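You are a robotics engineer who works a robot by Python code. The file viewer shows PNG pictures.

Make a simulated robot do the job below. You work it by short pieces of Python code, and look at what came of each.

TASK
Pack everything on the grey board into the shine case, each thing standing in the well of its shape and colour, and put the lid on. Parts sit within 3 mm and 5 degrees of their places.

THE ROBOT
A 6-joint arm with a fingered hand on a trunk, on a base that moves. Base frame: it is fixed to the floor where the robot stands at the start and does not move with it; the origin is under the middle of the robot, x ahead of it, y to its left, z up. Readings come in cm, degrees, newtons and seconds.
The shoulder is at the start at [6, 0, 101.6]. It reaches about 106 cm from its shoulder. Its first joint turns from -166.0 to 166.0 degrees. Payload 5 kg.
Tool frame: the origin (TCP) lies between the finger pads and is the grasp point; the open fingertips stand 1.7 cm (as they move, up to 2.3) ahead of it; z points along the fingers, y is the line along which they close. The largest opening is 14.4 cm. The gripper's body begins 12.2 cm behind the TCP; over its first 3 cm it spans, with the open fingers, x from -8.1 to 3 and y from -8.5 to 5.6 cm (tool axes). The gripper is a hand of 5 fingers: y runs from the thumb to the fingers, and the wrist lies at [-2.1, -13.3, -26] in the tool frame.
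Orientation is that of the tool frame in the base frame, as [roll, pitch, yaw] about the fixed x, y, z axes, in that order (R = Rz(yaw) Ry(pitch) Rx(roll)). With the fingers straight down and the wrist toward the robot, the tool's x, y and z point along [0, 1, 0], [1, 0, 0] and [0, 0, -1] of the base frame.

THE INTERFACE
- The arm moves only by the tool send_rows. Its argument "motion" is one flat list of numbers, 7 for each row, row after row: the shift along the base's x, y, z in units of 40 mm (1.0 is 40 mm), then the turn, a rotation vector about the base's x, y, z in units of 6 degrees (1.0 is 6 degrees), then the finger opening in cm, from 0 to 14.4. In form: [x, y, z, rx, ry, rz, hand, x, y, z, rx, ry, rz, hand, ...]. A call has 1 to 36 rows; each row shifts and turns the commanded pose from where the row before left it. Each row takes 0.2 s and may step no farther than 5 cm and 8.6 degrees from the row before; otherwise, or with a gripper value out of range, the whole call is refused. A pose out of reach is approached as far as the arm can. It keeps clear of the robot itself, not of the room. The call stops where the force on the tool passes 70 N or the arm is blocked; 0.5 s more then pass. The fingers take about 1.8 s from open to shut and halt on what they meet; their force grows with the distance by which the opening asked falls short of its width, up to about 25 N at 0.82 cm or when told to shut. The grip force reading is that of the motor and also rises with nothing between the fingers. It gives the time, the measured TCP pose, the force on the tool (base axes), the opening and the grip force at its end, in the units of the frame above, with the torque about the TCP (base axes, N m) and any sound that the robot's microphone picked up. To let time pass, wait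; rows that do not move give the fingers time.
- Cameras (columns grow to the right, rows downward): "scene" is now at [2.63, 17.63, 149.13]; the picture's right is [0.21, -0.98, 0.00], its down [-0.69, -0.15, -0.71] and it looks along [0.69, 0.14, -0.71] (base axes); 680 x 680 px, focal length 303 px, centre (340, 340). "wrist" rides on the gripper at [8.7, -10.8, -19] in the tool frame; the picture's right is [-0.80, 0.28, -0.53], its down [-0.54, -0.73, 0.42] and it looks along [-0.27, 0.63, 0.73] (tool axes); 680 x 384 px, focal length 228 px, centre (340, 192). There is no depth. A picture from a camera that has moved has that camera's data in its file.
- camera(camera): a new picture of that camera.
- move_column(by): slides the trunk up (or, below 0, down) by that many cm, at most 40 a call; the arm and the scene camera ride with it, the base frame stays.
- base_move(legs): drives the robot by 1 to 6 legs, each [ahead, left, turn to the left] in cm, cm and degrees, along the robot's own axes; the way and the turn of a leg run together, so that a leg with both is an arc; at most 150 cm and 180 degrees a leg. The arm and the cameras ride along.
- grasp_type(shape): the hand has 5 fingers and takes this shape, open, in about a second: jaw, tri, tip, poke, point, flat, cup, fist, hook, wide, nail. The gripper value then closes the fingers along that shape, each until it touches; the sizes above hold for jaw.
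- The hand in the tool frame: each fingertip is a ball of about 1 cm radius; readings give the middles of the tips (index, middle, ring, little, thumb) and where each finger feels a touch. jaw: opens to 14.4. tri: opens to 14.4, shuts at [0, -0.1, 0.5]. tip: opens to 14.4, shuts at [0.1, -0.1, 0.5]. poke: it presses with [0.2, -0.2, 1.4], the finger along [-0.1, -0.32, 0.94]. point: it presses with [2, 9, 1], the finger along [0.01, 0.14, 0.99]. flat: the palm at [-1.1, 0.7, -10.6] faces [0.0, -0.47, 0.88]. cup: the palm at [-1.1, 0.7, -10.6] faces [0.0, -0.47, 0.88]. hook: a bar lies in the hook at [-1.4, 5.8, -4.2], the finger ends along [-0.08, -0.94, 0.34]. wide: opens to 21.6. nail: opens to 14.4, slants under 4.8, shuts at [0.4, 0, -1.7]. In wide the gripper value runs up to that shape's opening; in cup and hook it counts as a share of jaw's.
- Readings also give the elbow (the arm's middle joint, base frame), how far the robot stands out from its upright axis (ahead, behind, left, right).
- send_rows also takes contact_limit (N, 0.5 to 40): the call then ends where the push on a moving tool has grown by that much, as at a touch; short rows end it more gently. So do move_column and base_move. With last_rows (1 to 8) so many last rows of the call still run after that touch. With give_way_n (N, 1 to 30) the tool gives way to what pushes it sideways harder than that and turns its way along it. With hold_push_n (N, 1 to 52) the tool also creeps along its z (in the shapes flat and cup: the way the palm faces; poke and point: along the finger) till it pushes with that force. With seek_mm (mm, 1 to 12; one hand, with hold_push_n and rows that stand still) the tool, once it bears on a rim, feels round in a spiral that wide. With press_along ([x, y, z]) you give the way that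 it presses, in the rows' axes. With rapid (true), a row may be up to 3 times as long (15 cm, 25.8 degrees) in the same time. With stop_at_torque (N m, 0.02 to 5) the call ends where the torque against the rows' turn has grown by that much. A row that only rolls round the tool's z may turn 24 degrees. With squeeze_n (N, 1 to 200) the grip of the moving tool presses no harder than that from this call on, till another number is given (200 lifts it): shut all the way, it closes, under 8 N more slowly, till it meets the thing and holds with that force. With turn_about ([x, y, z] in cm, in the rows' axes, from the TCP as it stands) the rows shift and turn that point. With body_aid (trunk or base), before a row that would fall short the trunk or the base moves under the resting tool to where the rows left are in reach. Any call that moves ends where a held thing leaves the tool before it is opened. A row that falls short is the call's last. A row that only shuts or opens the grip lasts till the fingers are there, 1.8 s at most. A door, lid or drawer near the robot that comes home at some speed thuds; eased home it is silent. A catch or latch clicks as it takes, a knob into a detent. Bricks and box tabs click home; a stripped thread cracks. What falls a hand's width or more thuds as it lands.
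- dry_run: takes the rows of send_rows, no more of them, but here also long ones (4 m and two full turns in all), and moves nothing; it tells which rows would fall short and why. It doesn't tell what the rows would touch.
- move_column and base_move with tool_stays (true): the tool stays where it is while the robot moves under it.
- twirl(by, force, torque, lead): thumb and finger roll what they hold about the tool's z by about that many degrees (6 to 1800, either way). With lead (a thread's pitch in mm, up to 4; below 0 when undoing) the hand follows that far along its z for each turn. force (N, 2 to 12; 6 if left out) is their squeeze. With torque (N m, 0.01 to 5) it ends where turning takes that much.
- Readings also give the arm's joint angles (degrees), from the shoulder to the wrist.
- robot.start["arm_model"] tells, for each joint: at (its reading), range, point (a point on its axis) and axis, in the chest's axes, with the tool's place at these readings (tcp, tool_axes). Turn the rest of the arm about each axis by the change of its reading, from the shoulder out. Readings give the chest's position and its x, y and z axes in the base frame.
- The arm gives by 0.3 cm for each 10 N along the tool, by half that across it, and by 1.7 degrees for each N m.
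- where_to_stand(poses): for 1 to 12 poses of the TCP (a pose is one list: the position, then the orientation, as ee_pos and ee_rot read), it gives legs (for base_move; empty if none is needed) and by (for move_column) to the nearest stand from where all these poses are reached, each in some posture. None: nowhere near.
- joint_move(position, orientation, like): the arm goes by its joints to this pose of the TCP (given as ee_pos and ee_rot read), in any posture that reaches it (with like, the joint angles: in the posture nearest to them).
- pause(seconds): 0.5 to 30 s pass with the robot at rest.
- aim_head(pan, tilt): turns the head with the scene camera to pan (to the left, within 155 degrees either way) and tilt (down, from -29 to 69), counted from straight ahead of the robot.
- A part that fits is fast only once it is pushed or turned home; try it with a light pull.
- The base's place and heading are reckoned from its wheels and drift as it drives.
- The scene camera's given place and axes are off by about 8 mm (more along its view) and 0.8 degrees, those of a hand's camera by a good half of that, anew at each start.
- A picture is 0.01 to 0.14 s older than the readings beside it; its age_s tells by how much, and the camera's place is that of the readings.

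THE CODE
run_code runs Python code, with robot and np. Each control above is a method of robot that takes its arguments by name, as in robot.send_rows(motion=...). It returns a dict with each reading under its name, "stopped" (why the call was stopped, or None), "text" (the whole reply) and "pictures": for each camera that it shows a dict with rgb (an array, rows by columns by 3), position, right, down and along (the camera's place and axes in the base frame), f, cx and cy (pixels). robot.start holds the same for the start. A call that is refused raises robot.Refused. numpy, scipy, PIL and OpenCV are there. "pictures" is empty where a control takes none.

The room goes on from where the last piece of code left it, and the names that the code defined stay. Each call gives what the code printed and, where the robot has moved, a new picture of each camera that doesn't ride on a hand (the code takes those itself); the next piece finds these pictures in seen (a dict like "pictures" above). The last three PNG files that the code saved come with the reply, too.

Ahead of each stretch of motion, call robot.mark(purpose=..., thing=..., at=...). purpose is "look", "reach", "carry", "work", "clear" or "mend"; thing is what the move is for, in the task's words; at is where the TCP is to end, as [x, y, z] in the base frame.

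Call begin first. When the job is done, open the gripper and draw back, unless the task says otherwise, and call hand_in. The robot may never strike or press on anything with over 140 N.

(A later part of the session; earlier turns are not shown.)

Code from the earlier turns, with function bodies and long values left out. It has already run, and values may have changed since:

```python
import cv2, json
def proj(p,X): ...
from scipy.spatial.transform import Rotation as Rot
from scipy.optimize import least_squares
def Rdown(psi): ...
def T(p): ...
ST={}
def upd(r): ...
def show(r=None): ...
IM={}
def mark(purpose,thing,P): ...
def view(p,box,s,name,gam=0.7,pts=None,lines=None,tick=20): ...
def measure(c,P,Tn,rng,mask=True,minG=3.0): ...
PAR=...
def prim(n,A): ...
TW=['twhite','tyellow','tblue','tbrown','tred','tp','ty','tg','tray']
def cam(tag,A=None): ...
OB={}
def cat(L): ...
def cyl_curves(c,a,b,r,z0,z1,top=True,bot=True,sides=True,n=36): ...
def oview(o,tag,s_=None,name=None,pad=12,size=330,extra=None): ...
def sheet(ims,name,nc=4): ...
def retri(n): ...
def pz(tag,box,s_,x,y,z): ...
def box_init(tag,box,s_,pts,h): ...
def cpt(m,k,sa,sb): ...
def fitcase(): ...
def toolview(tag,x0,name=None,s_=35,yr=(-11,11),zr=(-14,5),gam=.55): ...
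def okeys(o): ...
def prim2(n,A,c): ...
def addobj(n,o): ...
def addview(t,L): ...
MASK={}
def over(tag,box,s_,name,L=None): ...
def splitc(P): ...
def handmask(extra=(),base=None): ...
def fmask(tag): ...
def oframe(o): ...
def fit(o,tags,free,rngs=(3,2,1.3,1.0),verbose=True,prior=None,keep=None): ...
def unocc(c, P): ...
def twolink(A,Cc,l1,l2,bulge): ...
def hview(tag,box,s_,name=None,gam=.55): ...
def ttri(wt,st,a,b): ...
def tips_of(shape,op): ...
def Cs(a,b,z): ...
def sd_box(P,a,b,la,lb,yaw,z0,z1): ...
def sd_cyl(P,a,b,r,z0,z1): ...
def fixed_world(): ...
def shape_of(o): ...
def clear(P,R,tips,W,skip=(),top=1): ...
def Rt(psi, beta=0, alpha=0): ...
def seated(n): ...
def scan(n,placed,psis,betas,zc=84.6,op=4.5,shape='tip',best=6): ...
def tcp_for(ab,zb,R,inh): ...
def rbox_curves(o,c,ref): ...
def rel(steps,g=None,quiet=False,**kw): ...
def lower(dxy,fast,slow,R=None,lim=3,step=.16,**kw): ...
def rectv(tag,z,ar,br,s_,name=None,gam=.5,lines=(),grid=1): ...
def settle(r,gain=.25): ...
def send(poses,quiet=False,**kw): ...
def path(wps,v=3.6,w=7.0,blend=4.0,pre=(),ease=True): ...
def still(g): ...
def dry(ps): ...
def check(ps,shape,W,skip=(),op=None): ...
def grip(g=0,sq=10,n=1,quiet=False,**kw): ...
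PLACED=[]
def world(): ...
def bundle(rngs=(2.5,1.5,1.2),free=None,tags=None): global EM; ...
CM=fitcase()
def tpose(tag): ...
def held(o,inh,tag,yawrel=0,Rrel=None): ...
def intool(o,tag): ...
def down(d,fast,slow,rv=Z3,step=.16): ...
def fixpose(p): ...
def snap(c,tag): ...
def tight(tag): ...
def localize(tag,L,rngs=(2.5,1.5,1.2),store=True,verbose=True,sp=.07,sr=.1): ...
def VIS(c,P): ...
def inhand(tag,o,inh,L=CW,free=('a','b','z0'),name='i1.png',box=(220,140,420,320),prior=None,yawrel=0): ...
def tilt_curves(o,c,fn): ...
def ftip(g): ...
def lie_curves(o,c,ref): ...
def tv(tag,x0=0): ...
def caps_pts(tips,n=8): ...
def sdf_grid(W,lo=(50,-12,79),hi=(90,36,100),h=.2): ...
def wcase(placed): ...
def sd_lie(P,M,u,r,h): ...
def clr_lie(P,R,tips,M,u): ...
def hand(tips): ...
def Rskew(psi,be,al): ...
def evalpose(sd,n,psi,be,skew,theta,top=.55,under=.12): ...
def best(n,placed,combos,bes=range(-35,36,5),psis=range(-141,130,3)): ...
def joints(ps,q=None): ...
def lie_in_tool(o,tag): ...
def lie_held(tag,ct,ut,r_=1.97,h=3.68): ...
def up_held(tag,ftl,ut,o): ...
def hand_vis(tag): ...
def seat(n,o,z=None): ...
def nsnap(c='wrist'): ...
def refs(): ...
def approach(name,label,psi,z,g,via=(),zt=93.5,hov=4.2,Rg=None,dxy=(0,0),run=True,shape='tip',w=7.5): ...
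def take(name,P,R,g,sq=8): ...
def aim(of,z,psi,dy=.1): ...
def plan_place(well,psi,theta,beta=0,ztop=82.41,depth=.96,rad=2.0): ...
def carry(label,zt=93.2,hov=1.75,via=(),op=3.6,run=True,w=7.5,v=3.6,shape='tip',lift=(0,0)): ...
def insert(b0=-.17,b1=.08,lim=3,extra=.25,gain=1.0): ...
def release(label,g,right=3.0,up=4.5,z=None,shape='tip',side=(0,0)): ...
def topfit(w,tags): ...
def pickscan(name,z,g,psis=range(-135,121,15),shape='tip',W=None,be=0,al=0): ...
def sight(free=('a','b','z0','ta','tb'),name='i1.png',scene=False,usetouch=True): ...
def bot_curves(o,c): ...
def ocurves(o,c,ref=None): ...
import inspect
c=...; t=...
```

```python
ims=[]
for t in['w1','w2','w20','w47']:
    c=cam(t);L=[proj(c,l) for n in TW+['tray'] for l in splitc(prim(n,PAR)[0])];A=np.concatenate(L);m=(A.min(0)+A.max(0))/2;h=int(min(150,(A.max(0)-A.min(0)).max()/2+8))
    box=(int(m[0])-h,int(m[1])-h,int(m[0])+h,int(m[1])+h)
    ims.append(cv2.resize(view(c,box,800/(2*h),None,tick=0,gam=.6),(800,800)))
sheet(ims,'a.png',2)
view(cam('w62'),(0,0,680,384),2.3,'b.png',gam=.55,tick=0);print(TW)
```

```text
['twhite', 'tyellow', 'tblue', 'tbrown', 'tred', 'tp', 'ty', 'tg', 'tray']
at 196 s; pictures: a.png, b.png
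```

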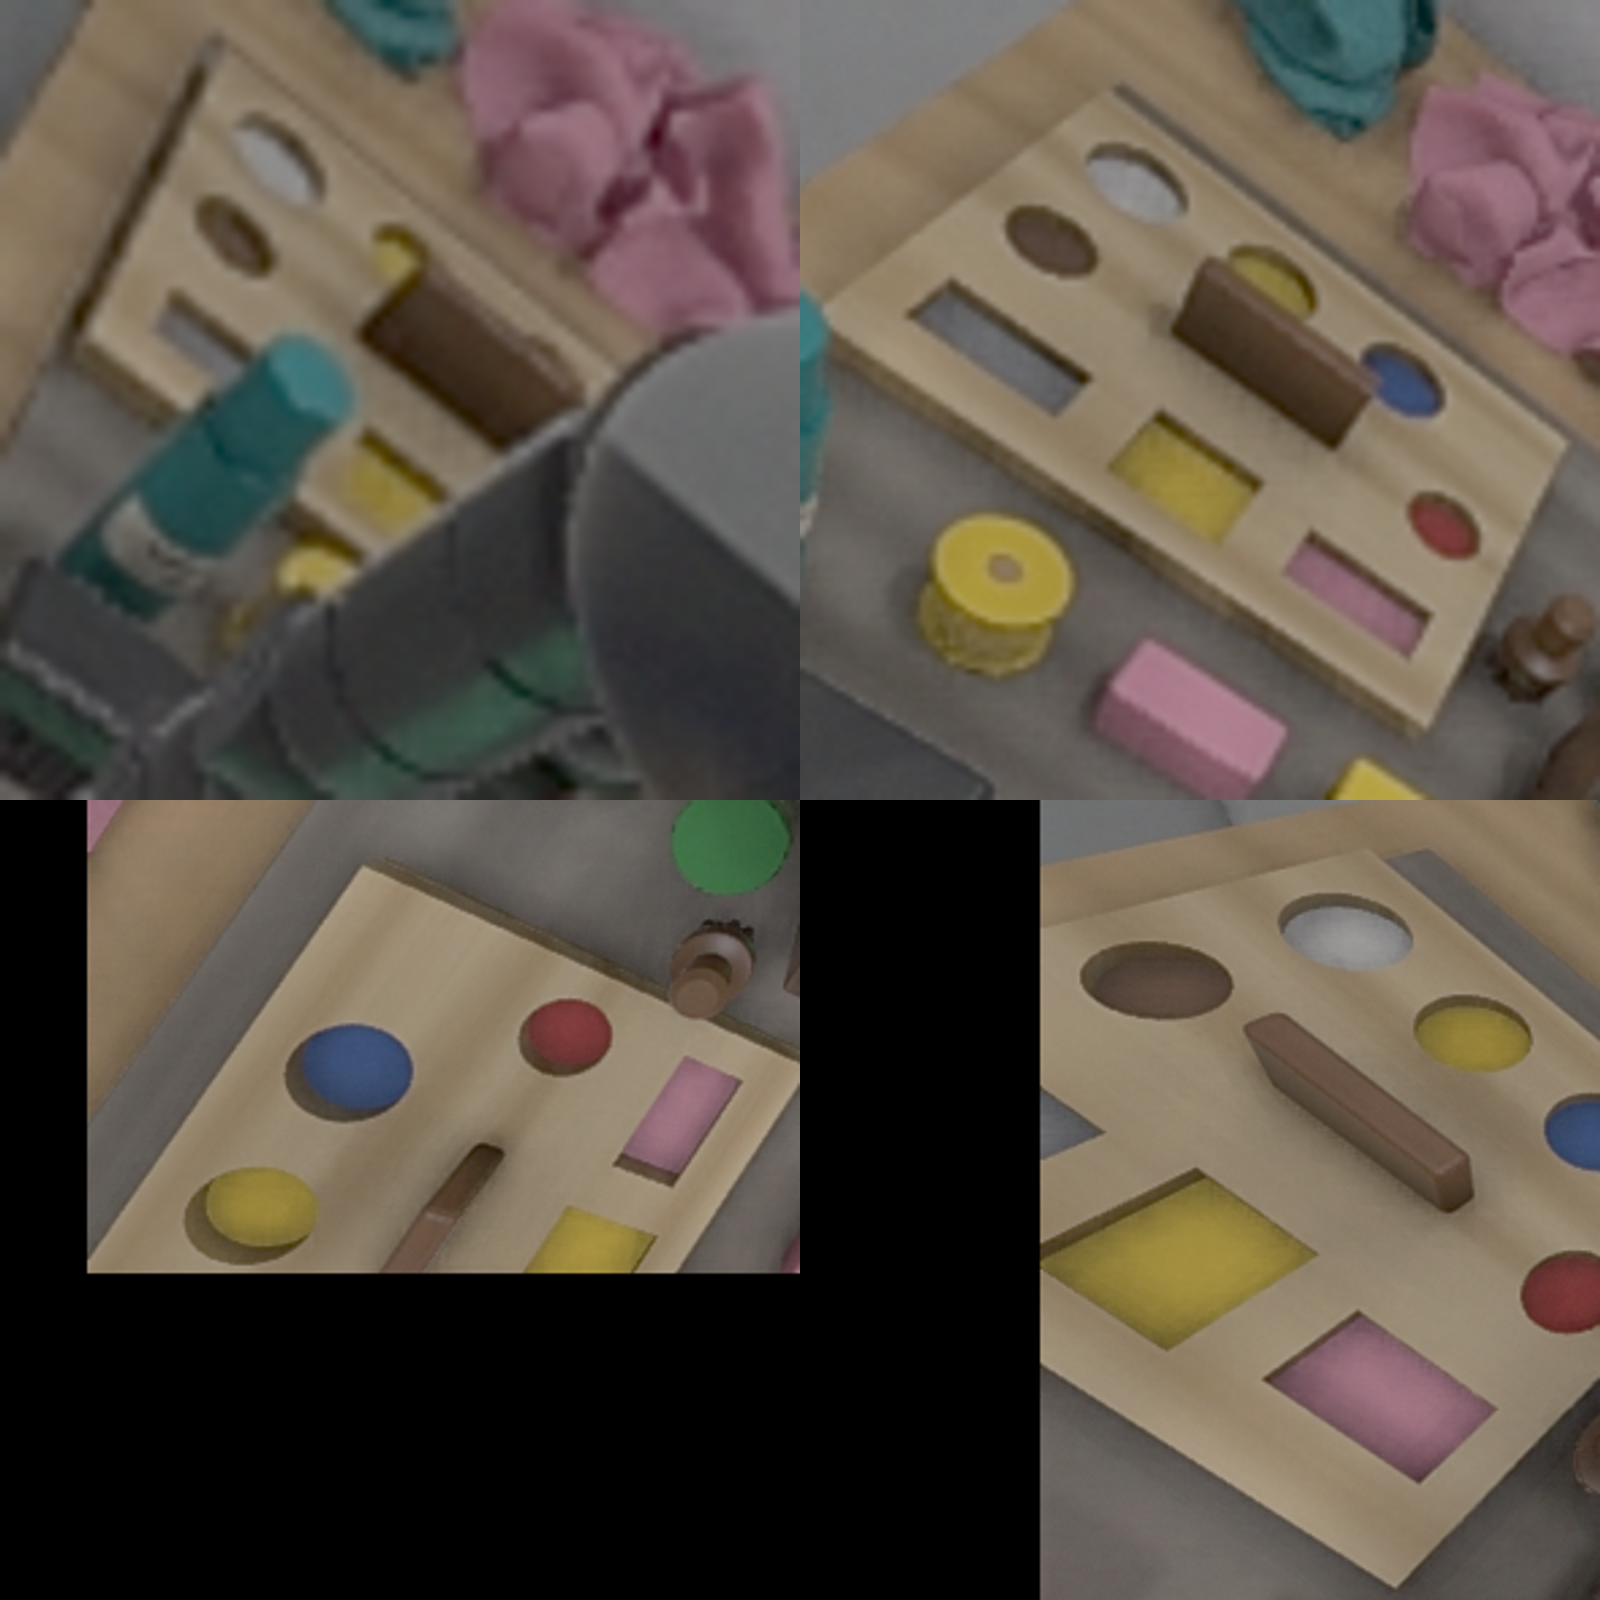

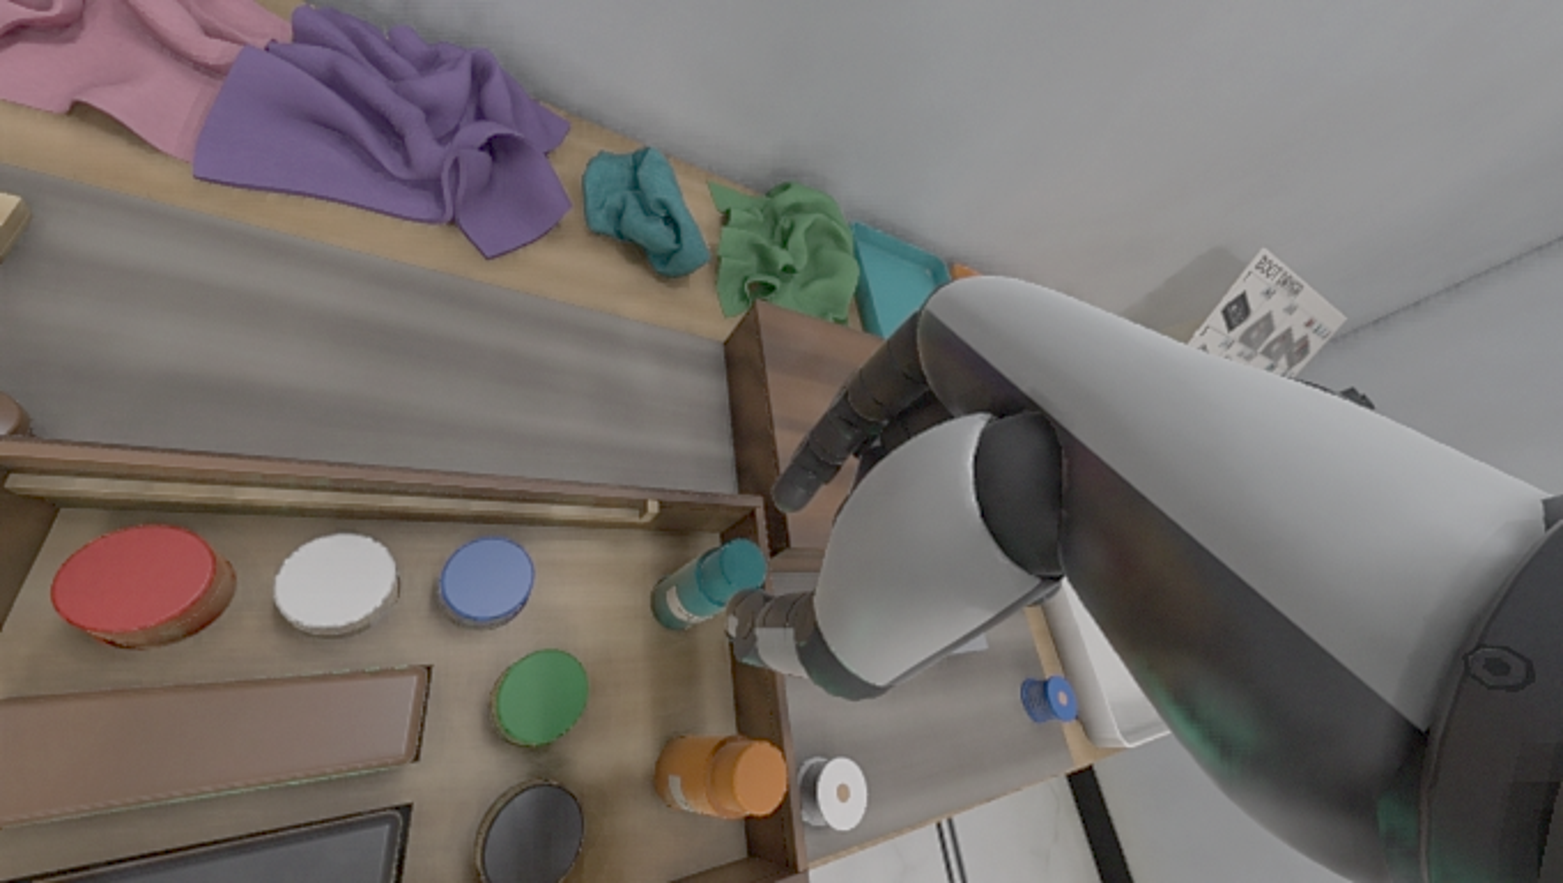

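```python
print(CM,[t for t in IM if 'd_'+t in PAR])
LIP=dict(ca=CM['ca'],cb=CM['cb'],yaw=.45,ia=9.0,ib=14.6,oa=9.5,ob=15.1,z=87.45)
def lipcurves(Lp,which=('i','o')):
    Rz=Rot.from_euler('z',Lp['yaw'],degrees=True).as_matrix();O=np.array([Lp['ca'],Lp['cb'],Lp['z']]);out={}
    for k in which:
        ha,hb=Lp[k+'a'],Lp[k+'b']
        tb=np.linspace(-.95,.95,36);ta=np.linspace(-.92,.92,22)
        for n,s_ in(('back',1),('front',-1)): out[k+n]=(np.c_[s_*ha+0*tb,tb*hb,0*tb]@Rz.T+O,np.tile(Rz[:,1],(len(tb),1)))
        for n,s_ in(('left',1),('right',-1)): out[k+n]=(np.c_[ta*ha,s_*hb+0*ta,0*ta]@Rz.T+O,np.tile(Rz[:,0],(len(ta),1)))
    return out
tags=[t for t in IM if 'd_'+t in PAR and IM[t]['cam']=='wrist' and int(t[1:].rstrip('b'))>=8]
def lipmeas(Lp,tags,rng):
    E=[]
    for t in tags:
        c=cam(t);M=MASK.get(t,True)
        for n,(P,Tn) in lipcurves(Lp).items():
            ok,q,nr,G=measure(c,P,Tn,rng,M);ok&=hand_vis(t)(c,P)
            # pixel size of the lip's width: leave out views in which its two edges merge
            P2=lipcurves(Lp)[('o' if n[0]=='i' else 'i')+n[1:]][0];wd=np.abs(((proj(c,P2)-proj(c,P))*nr).sum(1));ok&=wd>3.2
            if ok.sum()>4: E.append((t,n,c,ok,q[ok],nr[ok],np.clip(G[ok]/12,.2,1)))
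    return E
for rng in(1.6,1.2,1.0):
    E=lipmeas(LIP,tags,rng);ks=list(LIP)
    def f(x):
        C_=lipcurves(dict(zip(ks,x)));return np.concatenate([((proj(c,C_[n][0][ok])-q)*nr).sum(1)*G/.4 for t,n,c,ok,q,nr,G in E])
    s=least_squares(f,[LIP[k] for k in ks],loss='cauchy');LIP=dict(zip(ks,map(float,s.x)))
    print({k:round(v,2) for k,v in LIP.items()},len(s.fun),np.median(np.abs(s.fun))*.4)
import collections
cnt=collections.Counter()
for e in E: cnt[e[1]]+=e[3].sum()
print(cnt)
ims=[]
for t in['w62','w57','w47','w52']:
    c=cam(t);ims.append(view(c,(0,0,450,384),1.8,None,gam=.55,tick=0,lines=[proj(c,v[0]) for v in lipcurves(LIP).values() if ((v[0]-c['position'])@c['along']>1).all()]))
sheet(ims,'a.png',2)
```

```text
{'ca': 65.64536200276919, 'cb': 11.435350151959936, 'La': 17.99762745253836, 'Lb': 29.15781582836612, 't1': 0.48951790366567466, 't2': 1.1281877544815337, 'zl': 87.43091056838712, 'zs': 86.58322995790681, 'lw': 0.5289737824784079, 'zle': 85.88918174118774, 'bsl': -7.737597429978115, 'bsr': -8.374894456554385, 'zst': 87.42899408608118, 'zlb': 85.35720356154467, 'z0': 81.09672188470269} ['w2', 'w3', 'w4', 's2', 'w5', 'w8', 'w9', 'w9b', 'w10', 'w11', 'w12', 'w13', 'w14', 'w15', 'w16', 'w17', 'w18', 'w19', 'w20', 'w21', 'w24', 'w25', 'w26', 'w27', 'w28', 's28', 'w29', 'w30', 'w31', 'w32', 'w33', 'w34', 'w35', 'w36', 's37', 'w38', 'w39', 'w40', 'w41', 'w42', 'w43', 'w44', 'w45', 'w46', 'w47', 'w48', 'w49', 'w50', 'w51', 'w52', 'w53', 's54', 'w55', 'w56', 'w57', 'w58', 'w59', 'w60', 'w61', 'w62']
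{'ca': 65.61, 'cb': 11.41, 'yaw': 0.44, 'ia': 9.02, 'ib': 14.56, 'oa': 9.5, 'ob': 15.04, 'z': 87.55} 3498 0.24052482570836498
{'ca': 65.61, 'cb': 11.39, 'yaw': 0.45, 'ia': 9.02, 'ib': 14.55, 'oa': 9.5, 'ob': 15.03, 'z': 87.57} 3656 0.24236468946823378
{'ca': 65.61, 'cb': 11.39, 'yaw': 0.45, 'ia': 9.02, 'ib': 14.54, 'oa': 9.5, 'ob': 15.02, 'z': 87.57} 3647 0.23629392852230593
Counter({'oback': np.int64(926), 'iback': np.int64(920), 'ileft': np.int64(458), 'oleft': np.int64(447), 'ifront': np.int64(373), 'ofront': np.int64(320), 'iright': np.int64(107), 'oright': np.int64(96)})
at 196 s; pictures: a.png
```

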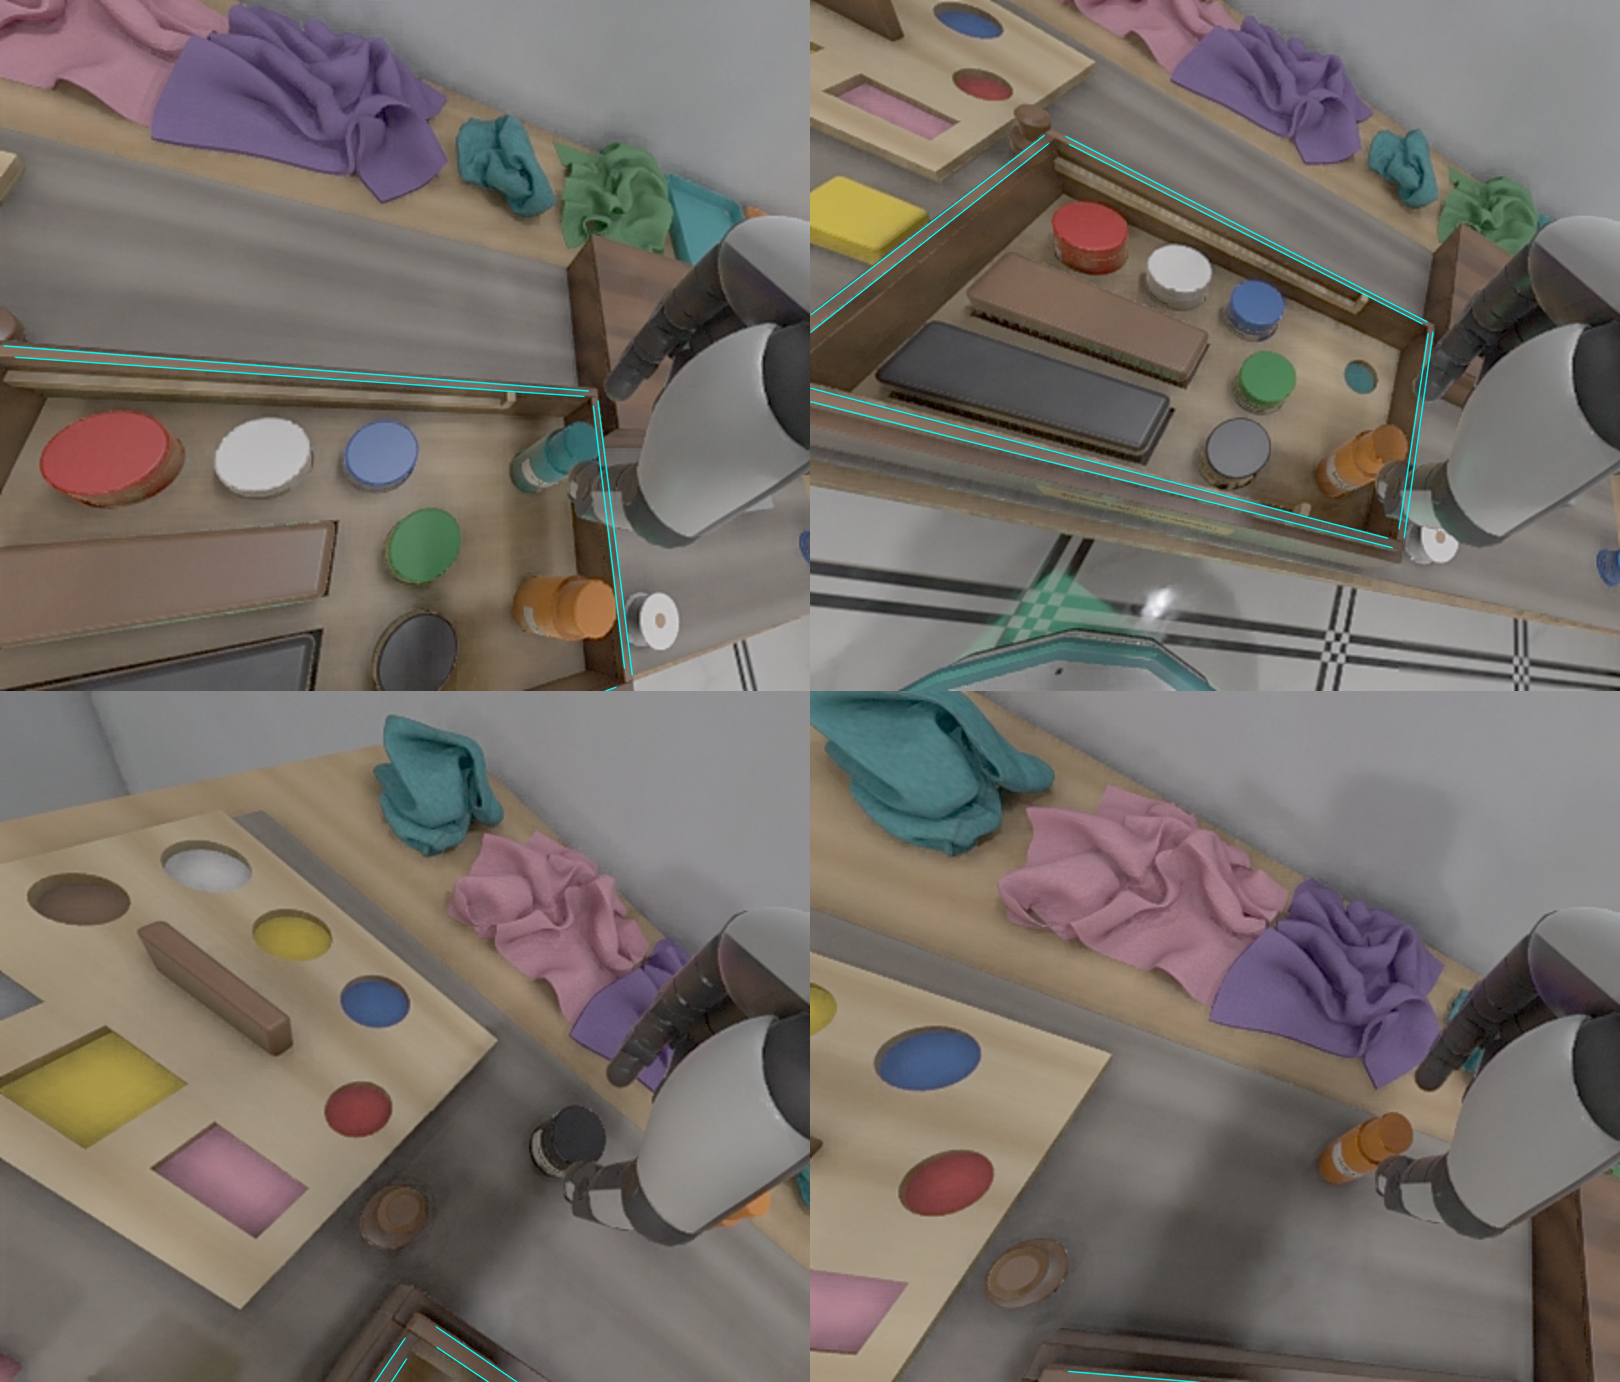

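```python
# the tray as a rigid body, in its own frame (origin: middle of its top)
TR0=dict(a=float(PAR['tray'][0]),b=float(PAR['tray'][1]),z0=float(PAR['zt'][0]),yaw=float(PAR['tyaw'][0]),ta=0.,tb=0.)
O_,R_=oframe(TR0);TLOC={n:((prim(n,PAR)[0]-O_)@R_,prim(n,PAR)[1]@R_) for n in TW}
TWELL={n:(np.r_[PAR[n][:2],O_[2]]-O_)@R_ for n in TW};print({n:v.round(2) for n,v in TWELL.items()})
THL=(np.array([OB['trayh']['a'],OB['trayh']['b'],O_[2]])-O_)@R_;print('handle',THL)
Pg=np.array([OB['trayh']['a'],OB['trayh']['b'],84.5])
mark('reach','tray',Pg)
r=upd(robot.grasp_type(shape='tri'));ST['g']=14.4;show()
ps=approach('trayh','tray',.47,84.5,3.4,zt=95,hov=4.5,shape='tri',run=False)
print(joints(ps)[-1]);print(np.array([p for p,R,g in ps]).round(1))
```

```text
{'twhite': array([5.49, 7.8 , 0.  ]), 'tyellow': array([5.5 , 2.01, 0.  ]), 'tblue': array([ 5.49, -3.99,  0.  ]), 'tbrown': array([0.  , 8.21, 0.  ]), 'tred': array([-0.01, -8.19,  0.  ]), 'tp': array([-5.51, -6.79,  0.  ]), 'ty': array([-5.51,  0.01,  0.  ]), 'tg': array([-5.51,  6.82,  0.  ]), 'tray': array([0., 0., 0.])}
handle [0.04869679 0.01608761 0.        ]
t 197.1 P [70.06  0.31 94.89] psi -28.0 z [ 0.005  0.009 -1.   ] F [ 0.  0. -1.] Tq [ 0.   -0.03 -0.02] open 13.7 gf 0.1 stop None
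   q [5.5, -11.1, 0.0, 119.5, -32.9, 44.8, 23.9] tips [[1.2, 7.87, 0.64], [-1.34, 7.35, 0.44], [-3.58, -1.07, -7.87], [-5.2, -1.12, -8.81], [-0.06, -8.2, 0.3]] {}
15 [(2.03, 'wteal', 'f1d'), (2.75, 'trayh', 'f1d'), (5.68, 'lip_back', 'f1d'), (5.94, 'lip_left', 'td'), (8.93, 'bsmall', 'f1d')] ['every row is in reach'] at grip [(0.65, 'tray', 'f1d'), (1.34, 'trayh', 'f1d'), (1.85, 'board', 'f1d')]
[-35.  24.  86. -43.  49.  39.   0.]
[[70.6  2.1 95. ]
 [71.4  5.5 95. ]
 [72.3  8.9 95. ]
 [73.1 12.2 95. ]
 [74.  15.6 95. ]
 [74.8 19.  95. ]
 [75.7 22.4 95. ]
 [76.5 25.7 95. ]
 [77.4 29.1 95. ]
 [78.2 32.5 95. ]
 [79.1 35.9 95. ]
 [79.9 39.2 95. ]
 [80.5 41.6 93.6]
 [80.8 42.6 90.5]
 [80.9 43.  89. ]]
at 197 s; pictures: scene
```

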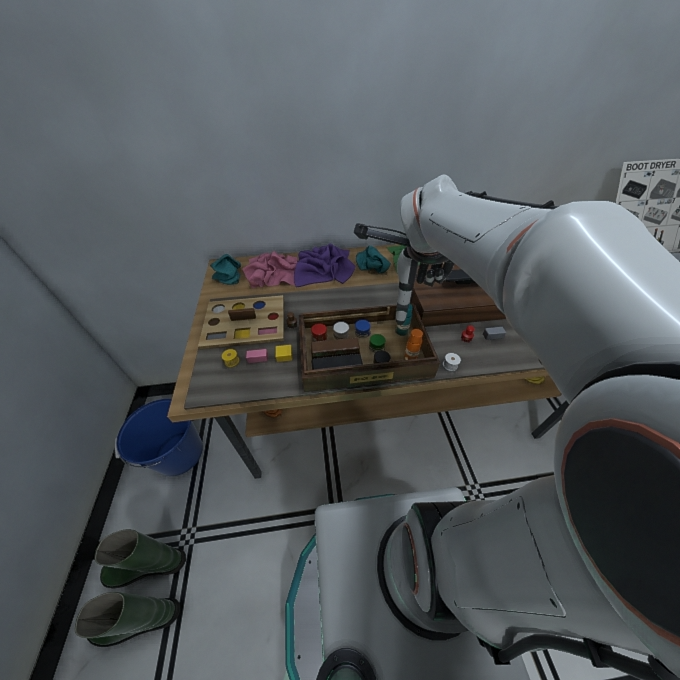

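```python
of=approach('trayh','tray',.47,84.5,3.4,zt=95,hov=4.5,shape='tri')
t=list(IM)[-1];c=cam(t)
view(c,(100,40,480,384),3.2,'b.png',gam=.6,tick=0,lines=[proj(c,l) for n in TW for l in splitc(prim(n,PAR)[0])]);
```

```text
15 [(2.03, 'wteal', 'f1d'), (2.75, 'trayh', 'f1d'), (5.68, 'lip_back', 'f1d'), (5.94, 'lip_left', 'td'), (8.93, 'bsmall', 'f1d')] ['every row is in reach'] at grip [(0.65, 'tray', 'f1d'), (1.34, 'trayh', 'f1d'), (1.85, 'board', 'f1d')]
t 201.3 P [80.94 42.94 88.96] psi 0.5 z [ 0.002 -0.003 -1.   ] F [-0.2 -0.6 -0.5] Tq [-0.01 -0.01  0.  ] open 3.62 gf 0.1 stop None
   q [-34.4, 23.4, 0.0, 86.7, -43.3, 48.9, 39.0] tips [[1.27, 2.7, 0.53], [-1.2, 2.71, 0.5], [-3.57, -1.01, -7.74], [-5.2, -1.12, -8.81], [0.06, -2.79, 0.4]] {}
   cmd [80.88 42.96 88.99] 0.5
w64 d [ 0.05  0.    0.01 -0.01 -0.01  0.02] n 224 med 0.09
{'k': 'rbox', 'a': 80.82, 'b': 42.97, 'la': 1.01, 'lb': 6.87, 'yaw': 0.62, 'h': 3.38, 'z0': 81.98, 'rho': 0.2, 'rb': 0.01} n 43 med 0.07 sd [0.01 0.02 0.4 ]
moved by [-0.04  0.01  0.15]
at 201 s; pictures: scene, i1.png, b.png
```

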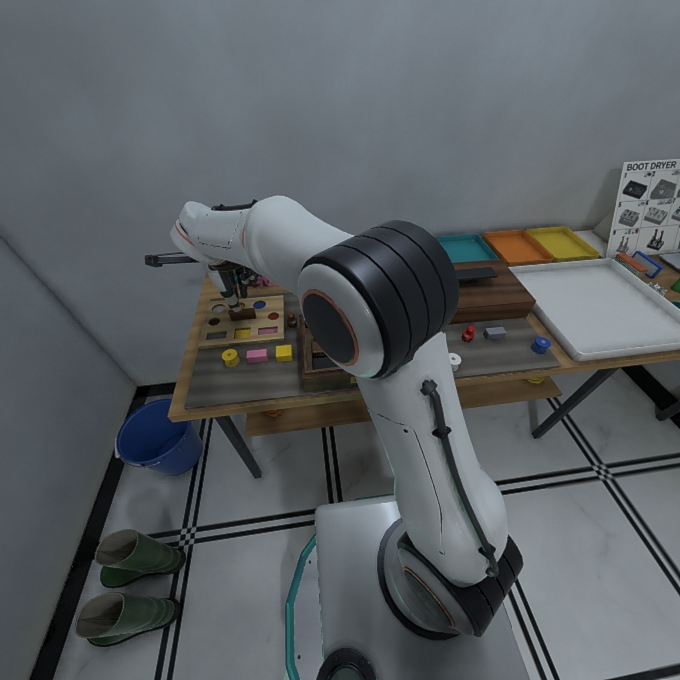

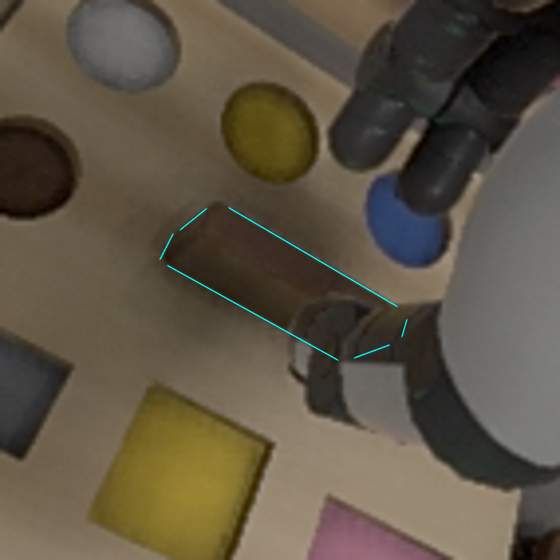

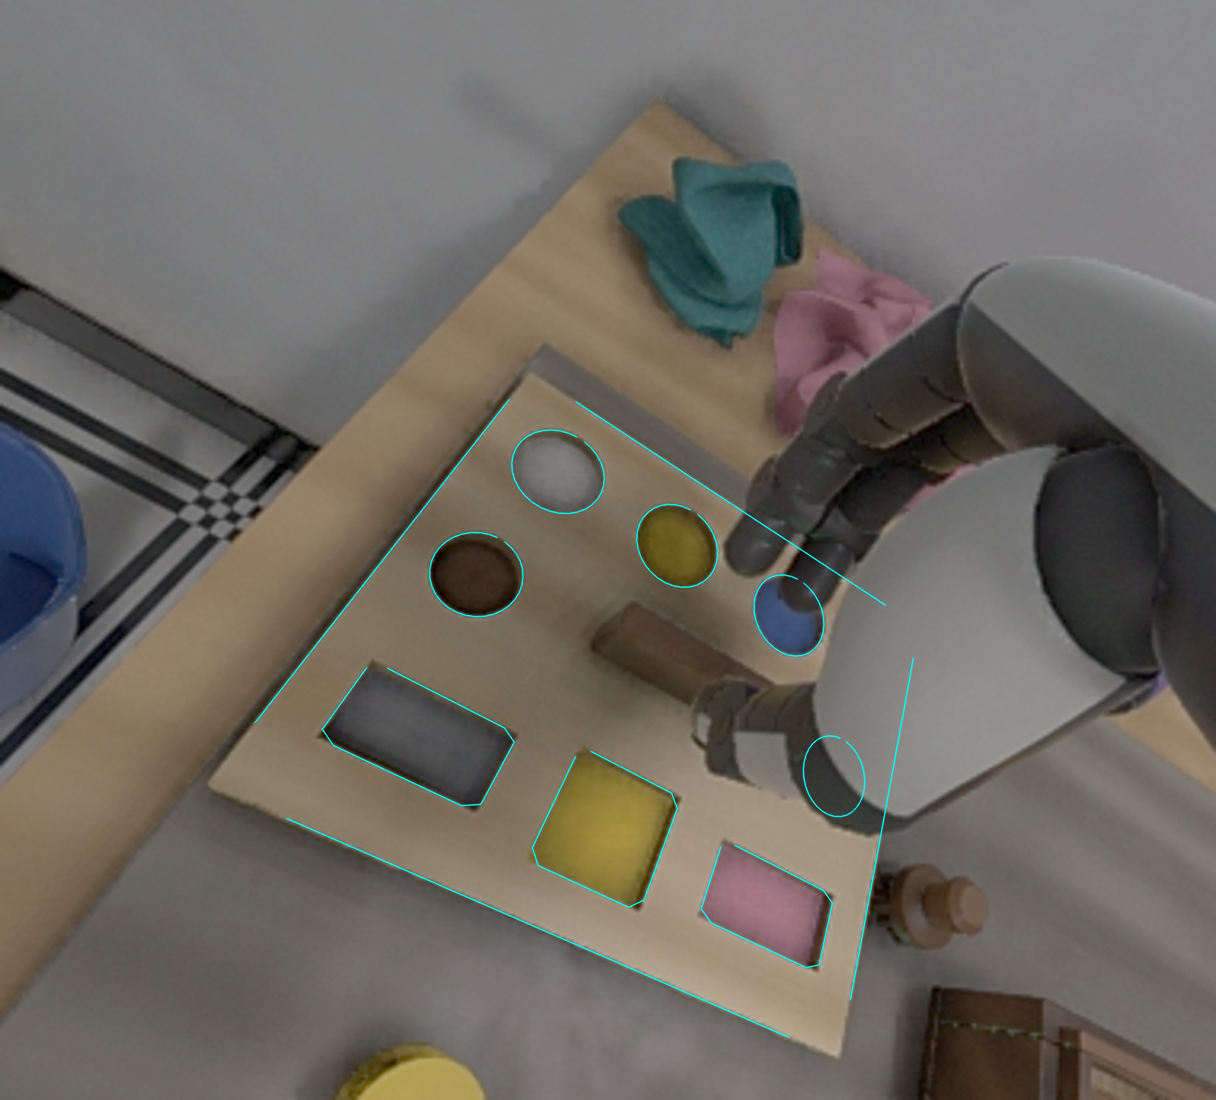

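```python
def traycurves(o,names=None):
    O,R=oframe(o);return {n:(TLOC[n][0]@R.T+O,TLOC[n][1]@R.T) for n in (names or TW)}
def tray_vis(o,c,P):
    """not hidden by the handle"""
    O,R=oframe(o);D=c['position']-P;D/=np.linalg.norm(D,axis=1)[:,None];Q=(P[:,None]+np.arange(.1,9,.2)[None,:,None]*D[:,None]-O)@R
    return ~((np.abs(Q[...,0])<.65)&(np.abs(Q[...,1])<3.6)&(Q[...,2]<3.55)).any(1)
def fingers_vis(tag):
    def keep(c,P):
        p=IM[tag];Pt,Rt_=tpose(tag);pts,rad,nm=caps_pts(p['r']['fingertips'],10);Wp=(pts@Rt_.T+Pt).reshape(-1,3);rr=np.repeat(rad[:,0],10)+.15
        k=np.repeat([n[:2] in('f0','f1','f2','td','tp') for n in nm],10) if c['cam']=='wrist' else np.repeat([n!='cam' for n in nm],10);Wp,rr=Wp[k],rr[k]
        D=c['position']-P;D/=np.linalg.norm(D,axis=1)[:,None];V=Wp[None]-P[:,None];t=(V*D[:,None]).sum(-1)
        return ~((t>0.3)&(np.linalg.norm(V-t[...,None]*D[:,None],axis=-1)<rr)).any(1)
    return keep
def trayfit(o,tags,free=('a','b','z0','yaw','ta','tb'),rngs=(4,2.5,1.5,1.1),names=None,prior=None,vis=None):
    o=dict(o);xi=np.array([o[k] for k in free]);sg=np.array([(prior or {}).get(k,3. if k in('yaw','ta','tb') else .5) for k in free])
    for rng in rngs:
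        E=[]
        for t in tags:
            c=cam(t);kp=fingers_vis(t)
            for n,(P,Tn) in traycurves(o,names).items():
                ok,q,nr,G=measure(c,P,Tn,rng if c['cam']=='wrist' else min(rng,1.5),MASK.get(t,True));ok&=kp(c,P)&tray_vis(o,c,P)
                if vis is not None: ok&=vis(c,P)
                if ok.sum()>2: E.append((c,n,ok,q[ok],nr[ok],np.clip(G[ok]/15,.3,1)))
        def f(x):
            C_=traycurves(dict(o,**dict(zip(free,x))),names)
            return np.concatenate([((proj(c,C_[n][0][ok])-q)*nr).sum(1)*G/.3 for c,n,ok,q,nr,G in E]+[(x-xi)/sg])
        s=least_squares(f,[o[k] for k in free],loss='cauchy');o.update(zip(free,map(float,s.x)))
    print({k:round(float(v),2) for k,v in o.items()},'n',len(s.fun),'med %.2f'%(np.median(np.abs(s.fun))*.3),'sd',np.sqrt(np.diag(np.linalg.inv(s.jac.T@s.jac))).round(2));return o
def trayview(o,t,name,box=(20,20,500,384),s_=3,extra=()):
    c=cam(t);return view(c,box,s_,name,gam=.6,tick=0,lines=[proj(c,l) for v in traycurves(o).values() for l in splitc(v[0])]+list(extra))
Pg=np.array([80.80,42.95,84.5]);mark('reach','tray',Pg)
r=send(path([(Pg,Rdown(.47),3.0)],v=1.8),quiet=True);r=grip(0,16)
t=nsnap();PAR['d_'+t]=np.zeros(6);MASK[t]=tight(t)
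ot=trayfit(TR0,[t]);ftl,Rr=intool(ot,t);print('in hand',ftl.round(2),Rot.from_matrix(Rdown(0)@Rr).as_rotvec(degrees=True).round(2))
trayview(ot,t,'a.png');
```

```text
t 204.1 P [80.87 42.77 84.41] psi 0.5 z [ 0.    -0.003 -1.   ] F [-1.1 -0.4 -0.6] Tq [-0.02 -0.02  0.04] open 1.13 gf 15.5 stop None
   q [-34.5, 25.5, 0.0, 90.2, -45.3, 43.4, 45.3] tips [[1.22, 1.32, 0.47], [-1.13, 1.4, 0.41], [-3.53, -0.96, -8.08], [-5.08, -1.11, -8.96], [0.04, -1.6, 0.43]] {'touch': [[1.18, 0.49, 0.5], [-1.16, 0.51, 0.53], None, None, [0.08, -0.72, 0.41]]}
   cmd [80.84 42.87 84.46] 0.5
{'a': 80.81, 'b': 43.05, 'z0': 81.9, 'yaw': 0.54, 'ta': 0.09, 'tb': 0.05} n 206 med 0.08 sd [0.01 0.   0.01 0.04 0.09 0.09]
in hand [ 0.06 -0.05  2.43] [ 0.32  0.04 -0.04]
at 204 s; pictures: scene, a.png
```

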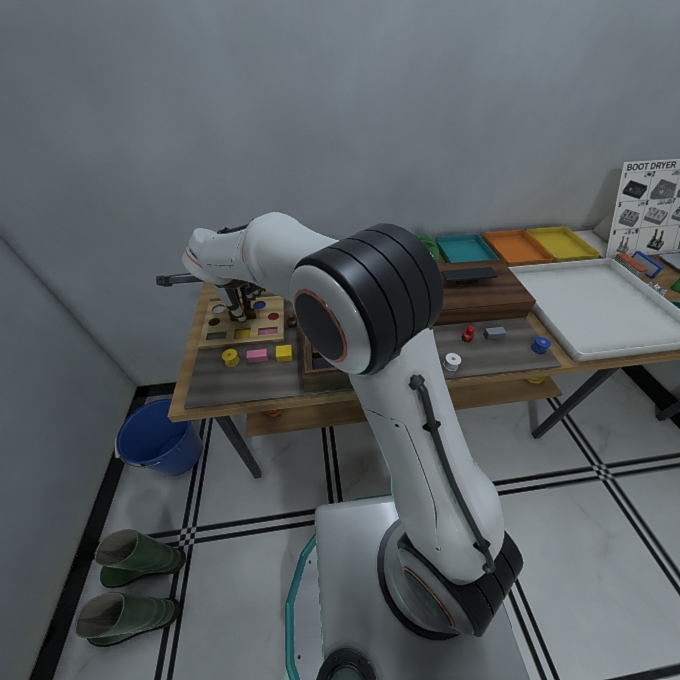

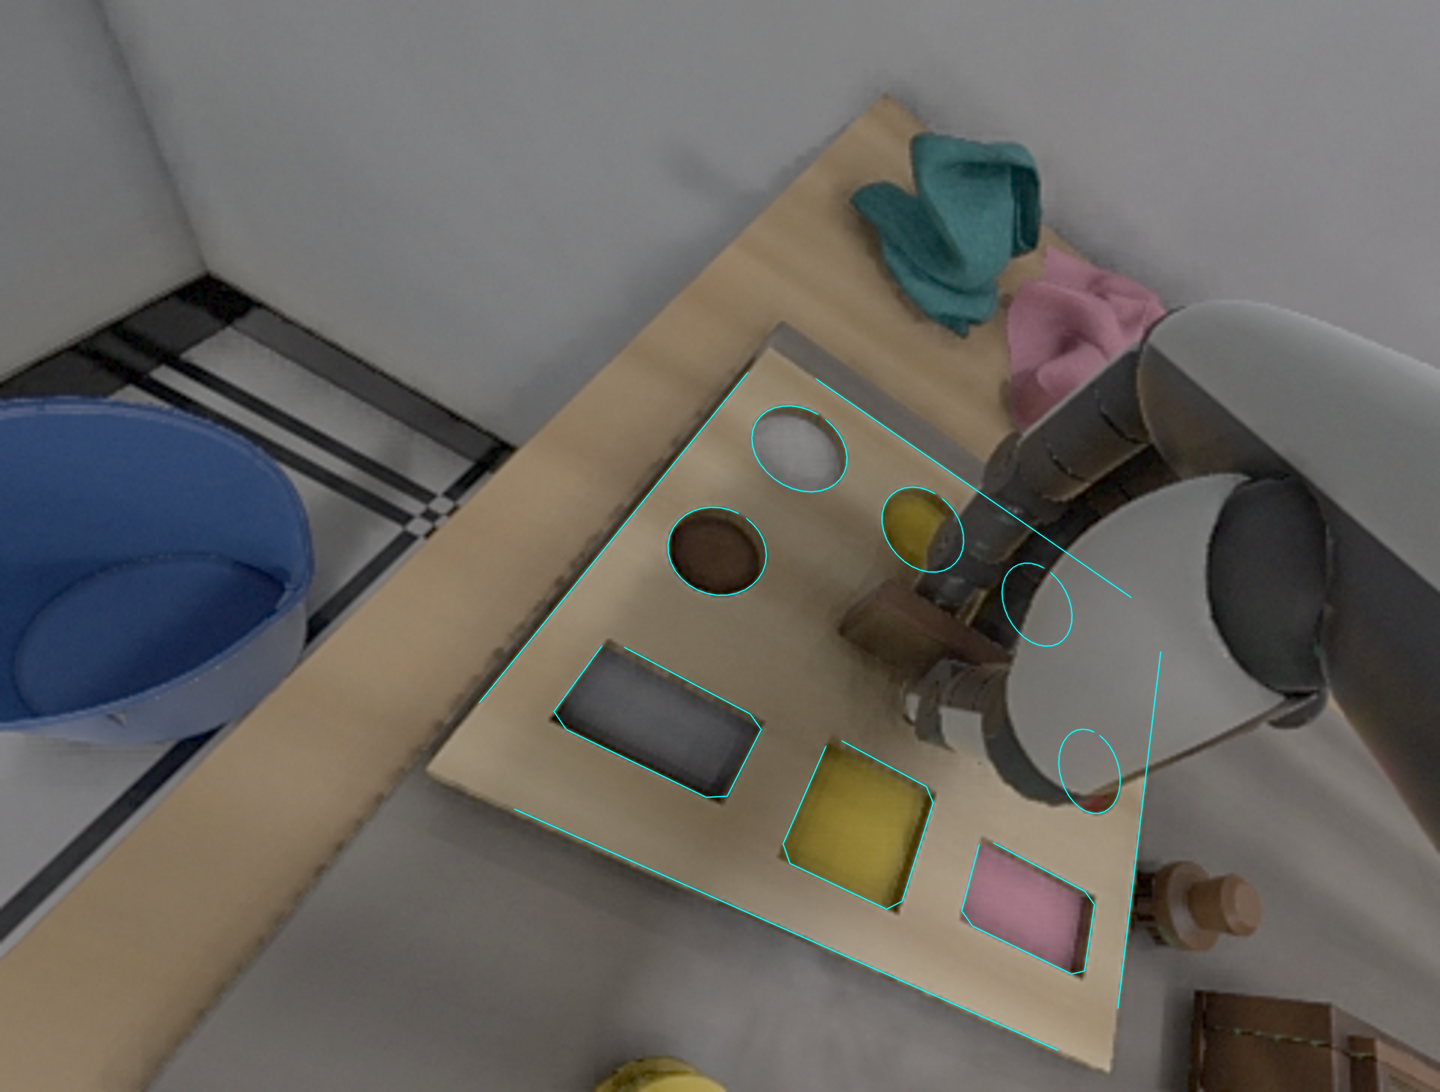

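```python
HT=dict(f=ftl,R=Rr);OB.pop('trayh');ST['trayin']=True
TC={'BL':np.array([8.91,11.02,-1.2]),'FL':np.array([-8.91,11.02,-1.2]),'BR':np.array([8.91,-11.02,-1.2]),'FR':np.array([-8.91,-11.02,-1.2])}
RL=Rot.from_euler('z',LIP['yaw'],degrees=True).as_matrix();OL=np.array([LIP['ca'],LIP['cb'],0])
def Lc(a,b,z): return RL@[a,b,z]+OL
def Li(P): return (np.asarray(P)-OL)@RL
def tray_tool(Q,ta,tb,yaw=None):
    """tool pose that puts the tray's back left bottom corner at Q (case frame)"""
    _,R=oframe(dict(a=0,b=0,z0=0,ta=ta,tb=tb,yaw=LIP['yaw'] if yaw is None else yaw));O=Lc(*Q)-R@TC['BL'];Rt_=R@HT['R'].T;return O-Rt_@HT['f'],Rt_
def corners(P,R): return {k:Li(P+R@(HT['f']+HT['R']@v)) for k,v in TC.items()}
Ph,Rh=tray_tool((8.75,14.3,88.2),-3.5,2.5);Pf,Rf=tray_tool((8.91,14.46,85.89),0,0)
mark('carry','tray',Pf);C=ST['C'].copy();d=Ph[:2]-C[:2];d/=np.linalg.norm(d)
ps=path([([C[0],C[1],93.8],None,0),(np.r_[Ph[:2]-1.5*d,94.6],Rh,0),(Ph,Rh,0)],v=2.8,blend=2.5);ps=[(p,R,0) for p,R,_ in ps]
for p,R,g in ps:
    cs=corners(p,R);print(p.round(1),'low %.1f'%min(v[2] for v in cs.values()),'FR',cs['FR'].round(1))
print(dry(ps),check(ps,'tri',world(),op=1.2))
```

```text
[80.8 42.9 86. ] low 82.3 FR [ 6.5 20.4 82.3]
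[80.8 42.9 88.8] low 85.1 FR [ 6.5 20.4 85.1]
[80.8 42.9 91.6] low 87.9 FR [ 6.5 20.4 87.9]
[80.4 42.  93.5] low 89.8 FR [ 6.  19.6 89.8]
[79.2 39.9 93.9] low 90.2 FR [ 4.9 17.4 90.3]
[77.9 37.4 94. ] low 90.1 FR [ 3.5 14.9 90.5]
[76.6 35.  94. ] low 90.1 FR [ 2.1 12.5 90.7]
[75.2 32.5 94.1] low 90.1 FR [ 0.8 10.  90.9]
[73.9 30.1 94.2] low 90.1 FR [-0.6  7.5 91. ]
[72.5 27.6 94.3] low 90.0 FR [-2.   5.1 91.2]
[71.2 25.1 94.3] low 90.0 FR [-3.3  2.6 91.4]
[69.9 22.7 94.4] low 90.0 FR [-4.7  0.1 91.6]
[68.5 20.2 94.5] low 90.0 FR [-6.1 -2.3 91.8]
[67.2 17.8 94.6] low 89.9 FR [-7.4 -4.8 91.9]
[66.  15.6 93.8] low 89.1 FR [-8.6 -6.9 91.3]
[65.7 14.9 92.9] low 88.2 FR [-9.  -7.7 90.3]
['every row is in reach'] [(2.59, 'board', 'f1d'), (4.94, 'lip_left', 'f1d'), (4.98, 'lip_back', 'f1d'), (5.89, 'wbr', 'f0d'), (6.82, 'wwhite', 'f0d')]
at 204 s; pictures: scene
```

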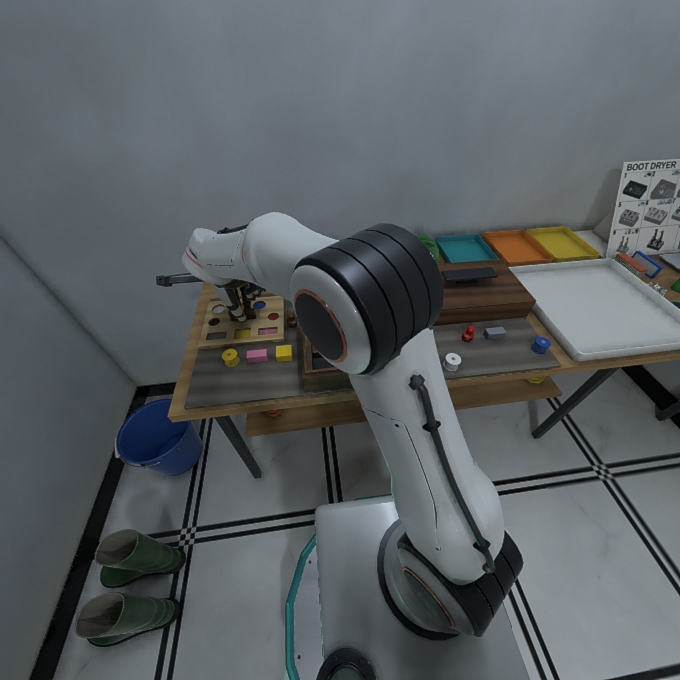

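```python
Ph,Rh=tray_tool((8.75,14.3,88.5),-3.5,2.5)
ps=path([([C[0],C[1],93.8],None,0),(np.r_[Ph[:2]-1.5*d,94.7],Rh,0),(Ph,Rh,0)],v=2.8,blend=2.5);ps=[(p,R,0) for p,R,_ in ps]
r=send(ps);t=nsnap();ts=nsnap('scene');PAR['d_'+t]=np.zeros(6);MASK[t]=tight(t)
oh=held(TR0,HT['f'],t,Rrel=HT['R']);print(oh)
ot=trayfit(oh,[t]);ftl,Rr=intool(ot,t);print('in hand',ftl.round(2),Rot.from_matrix(Rdown(0)@Rr).as_rotvec(degrees=True).round(2))
c=cam(t);trayview(ot,t,'a.png',extra=[(proj(c,v[0]),(255,255,0)) for v in lipcurves(LIP).values()]);print(t,ts)
```

```text
t 208.4 P [65.68 14.88 93.28] psi 0.6 z [-0.041 -0.065 -0.997] F [-0.3 -0.3 -3.1] Tq [ 0.01 -0.04 -0.04] open 1.04 gf 15.3 stop None
   q [-10.7, -16.4, 0.0, 125.4, -25.7, 44.2, 6.0] tips [[1.22, 1.32, 0.47], [-1.13, 1.4, 0.41], [-3.6, -0.6, -9.31], [-5.21, -0.78, -10.01], [-0.01, -1.4, 0.39]] {'touch': [[1.26, 0.6, 0.5], [-1.23, 0.54, 0.55], None, None, [0.02, -0.53, 0.44]]}
   cmd [65.66 14.88 93.21] 0.5
{'a': np.float64(65.53599544160723), 'b': np.float64(14.789286802350915), 'z0': np.float64(90.89139634392347), 'yaw': 0.7773703469887521, 'ta': -3.5088973170164683, 'tb': 2.2631466902014954}
{'a': 65.57, 'b': 14.82, 'z0': 90.89, 'yaw': 0.63, 'ta': -2.69, 'tb': 3.18} n 203 med 0.09 sd [0.01 0.   0.01 0.04 0.1  0.09]
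in hand [ 0.09 -0.02  2.43] [ 1.15  0.95 -0.13]
w66 s67
at 208 s; pictures: scene, a.png
```

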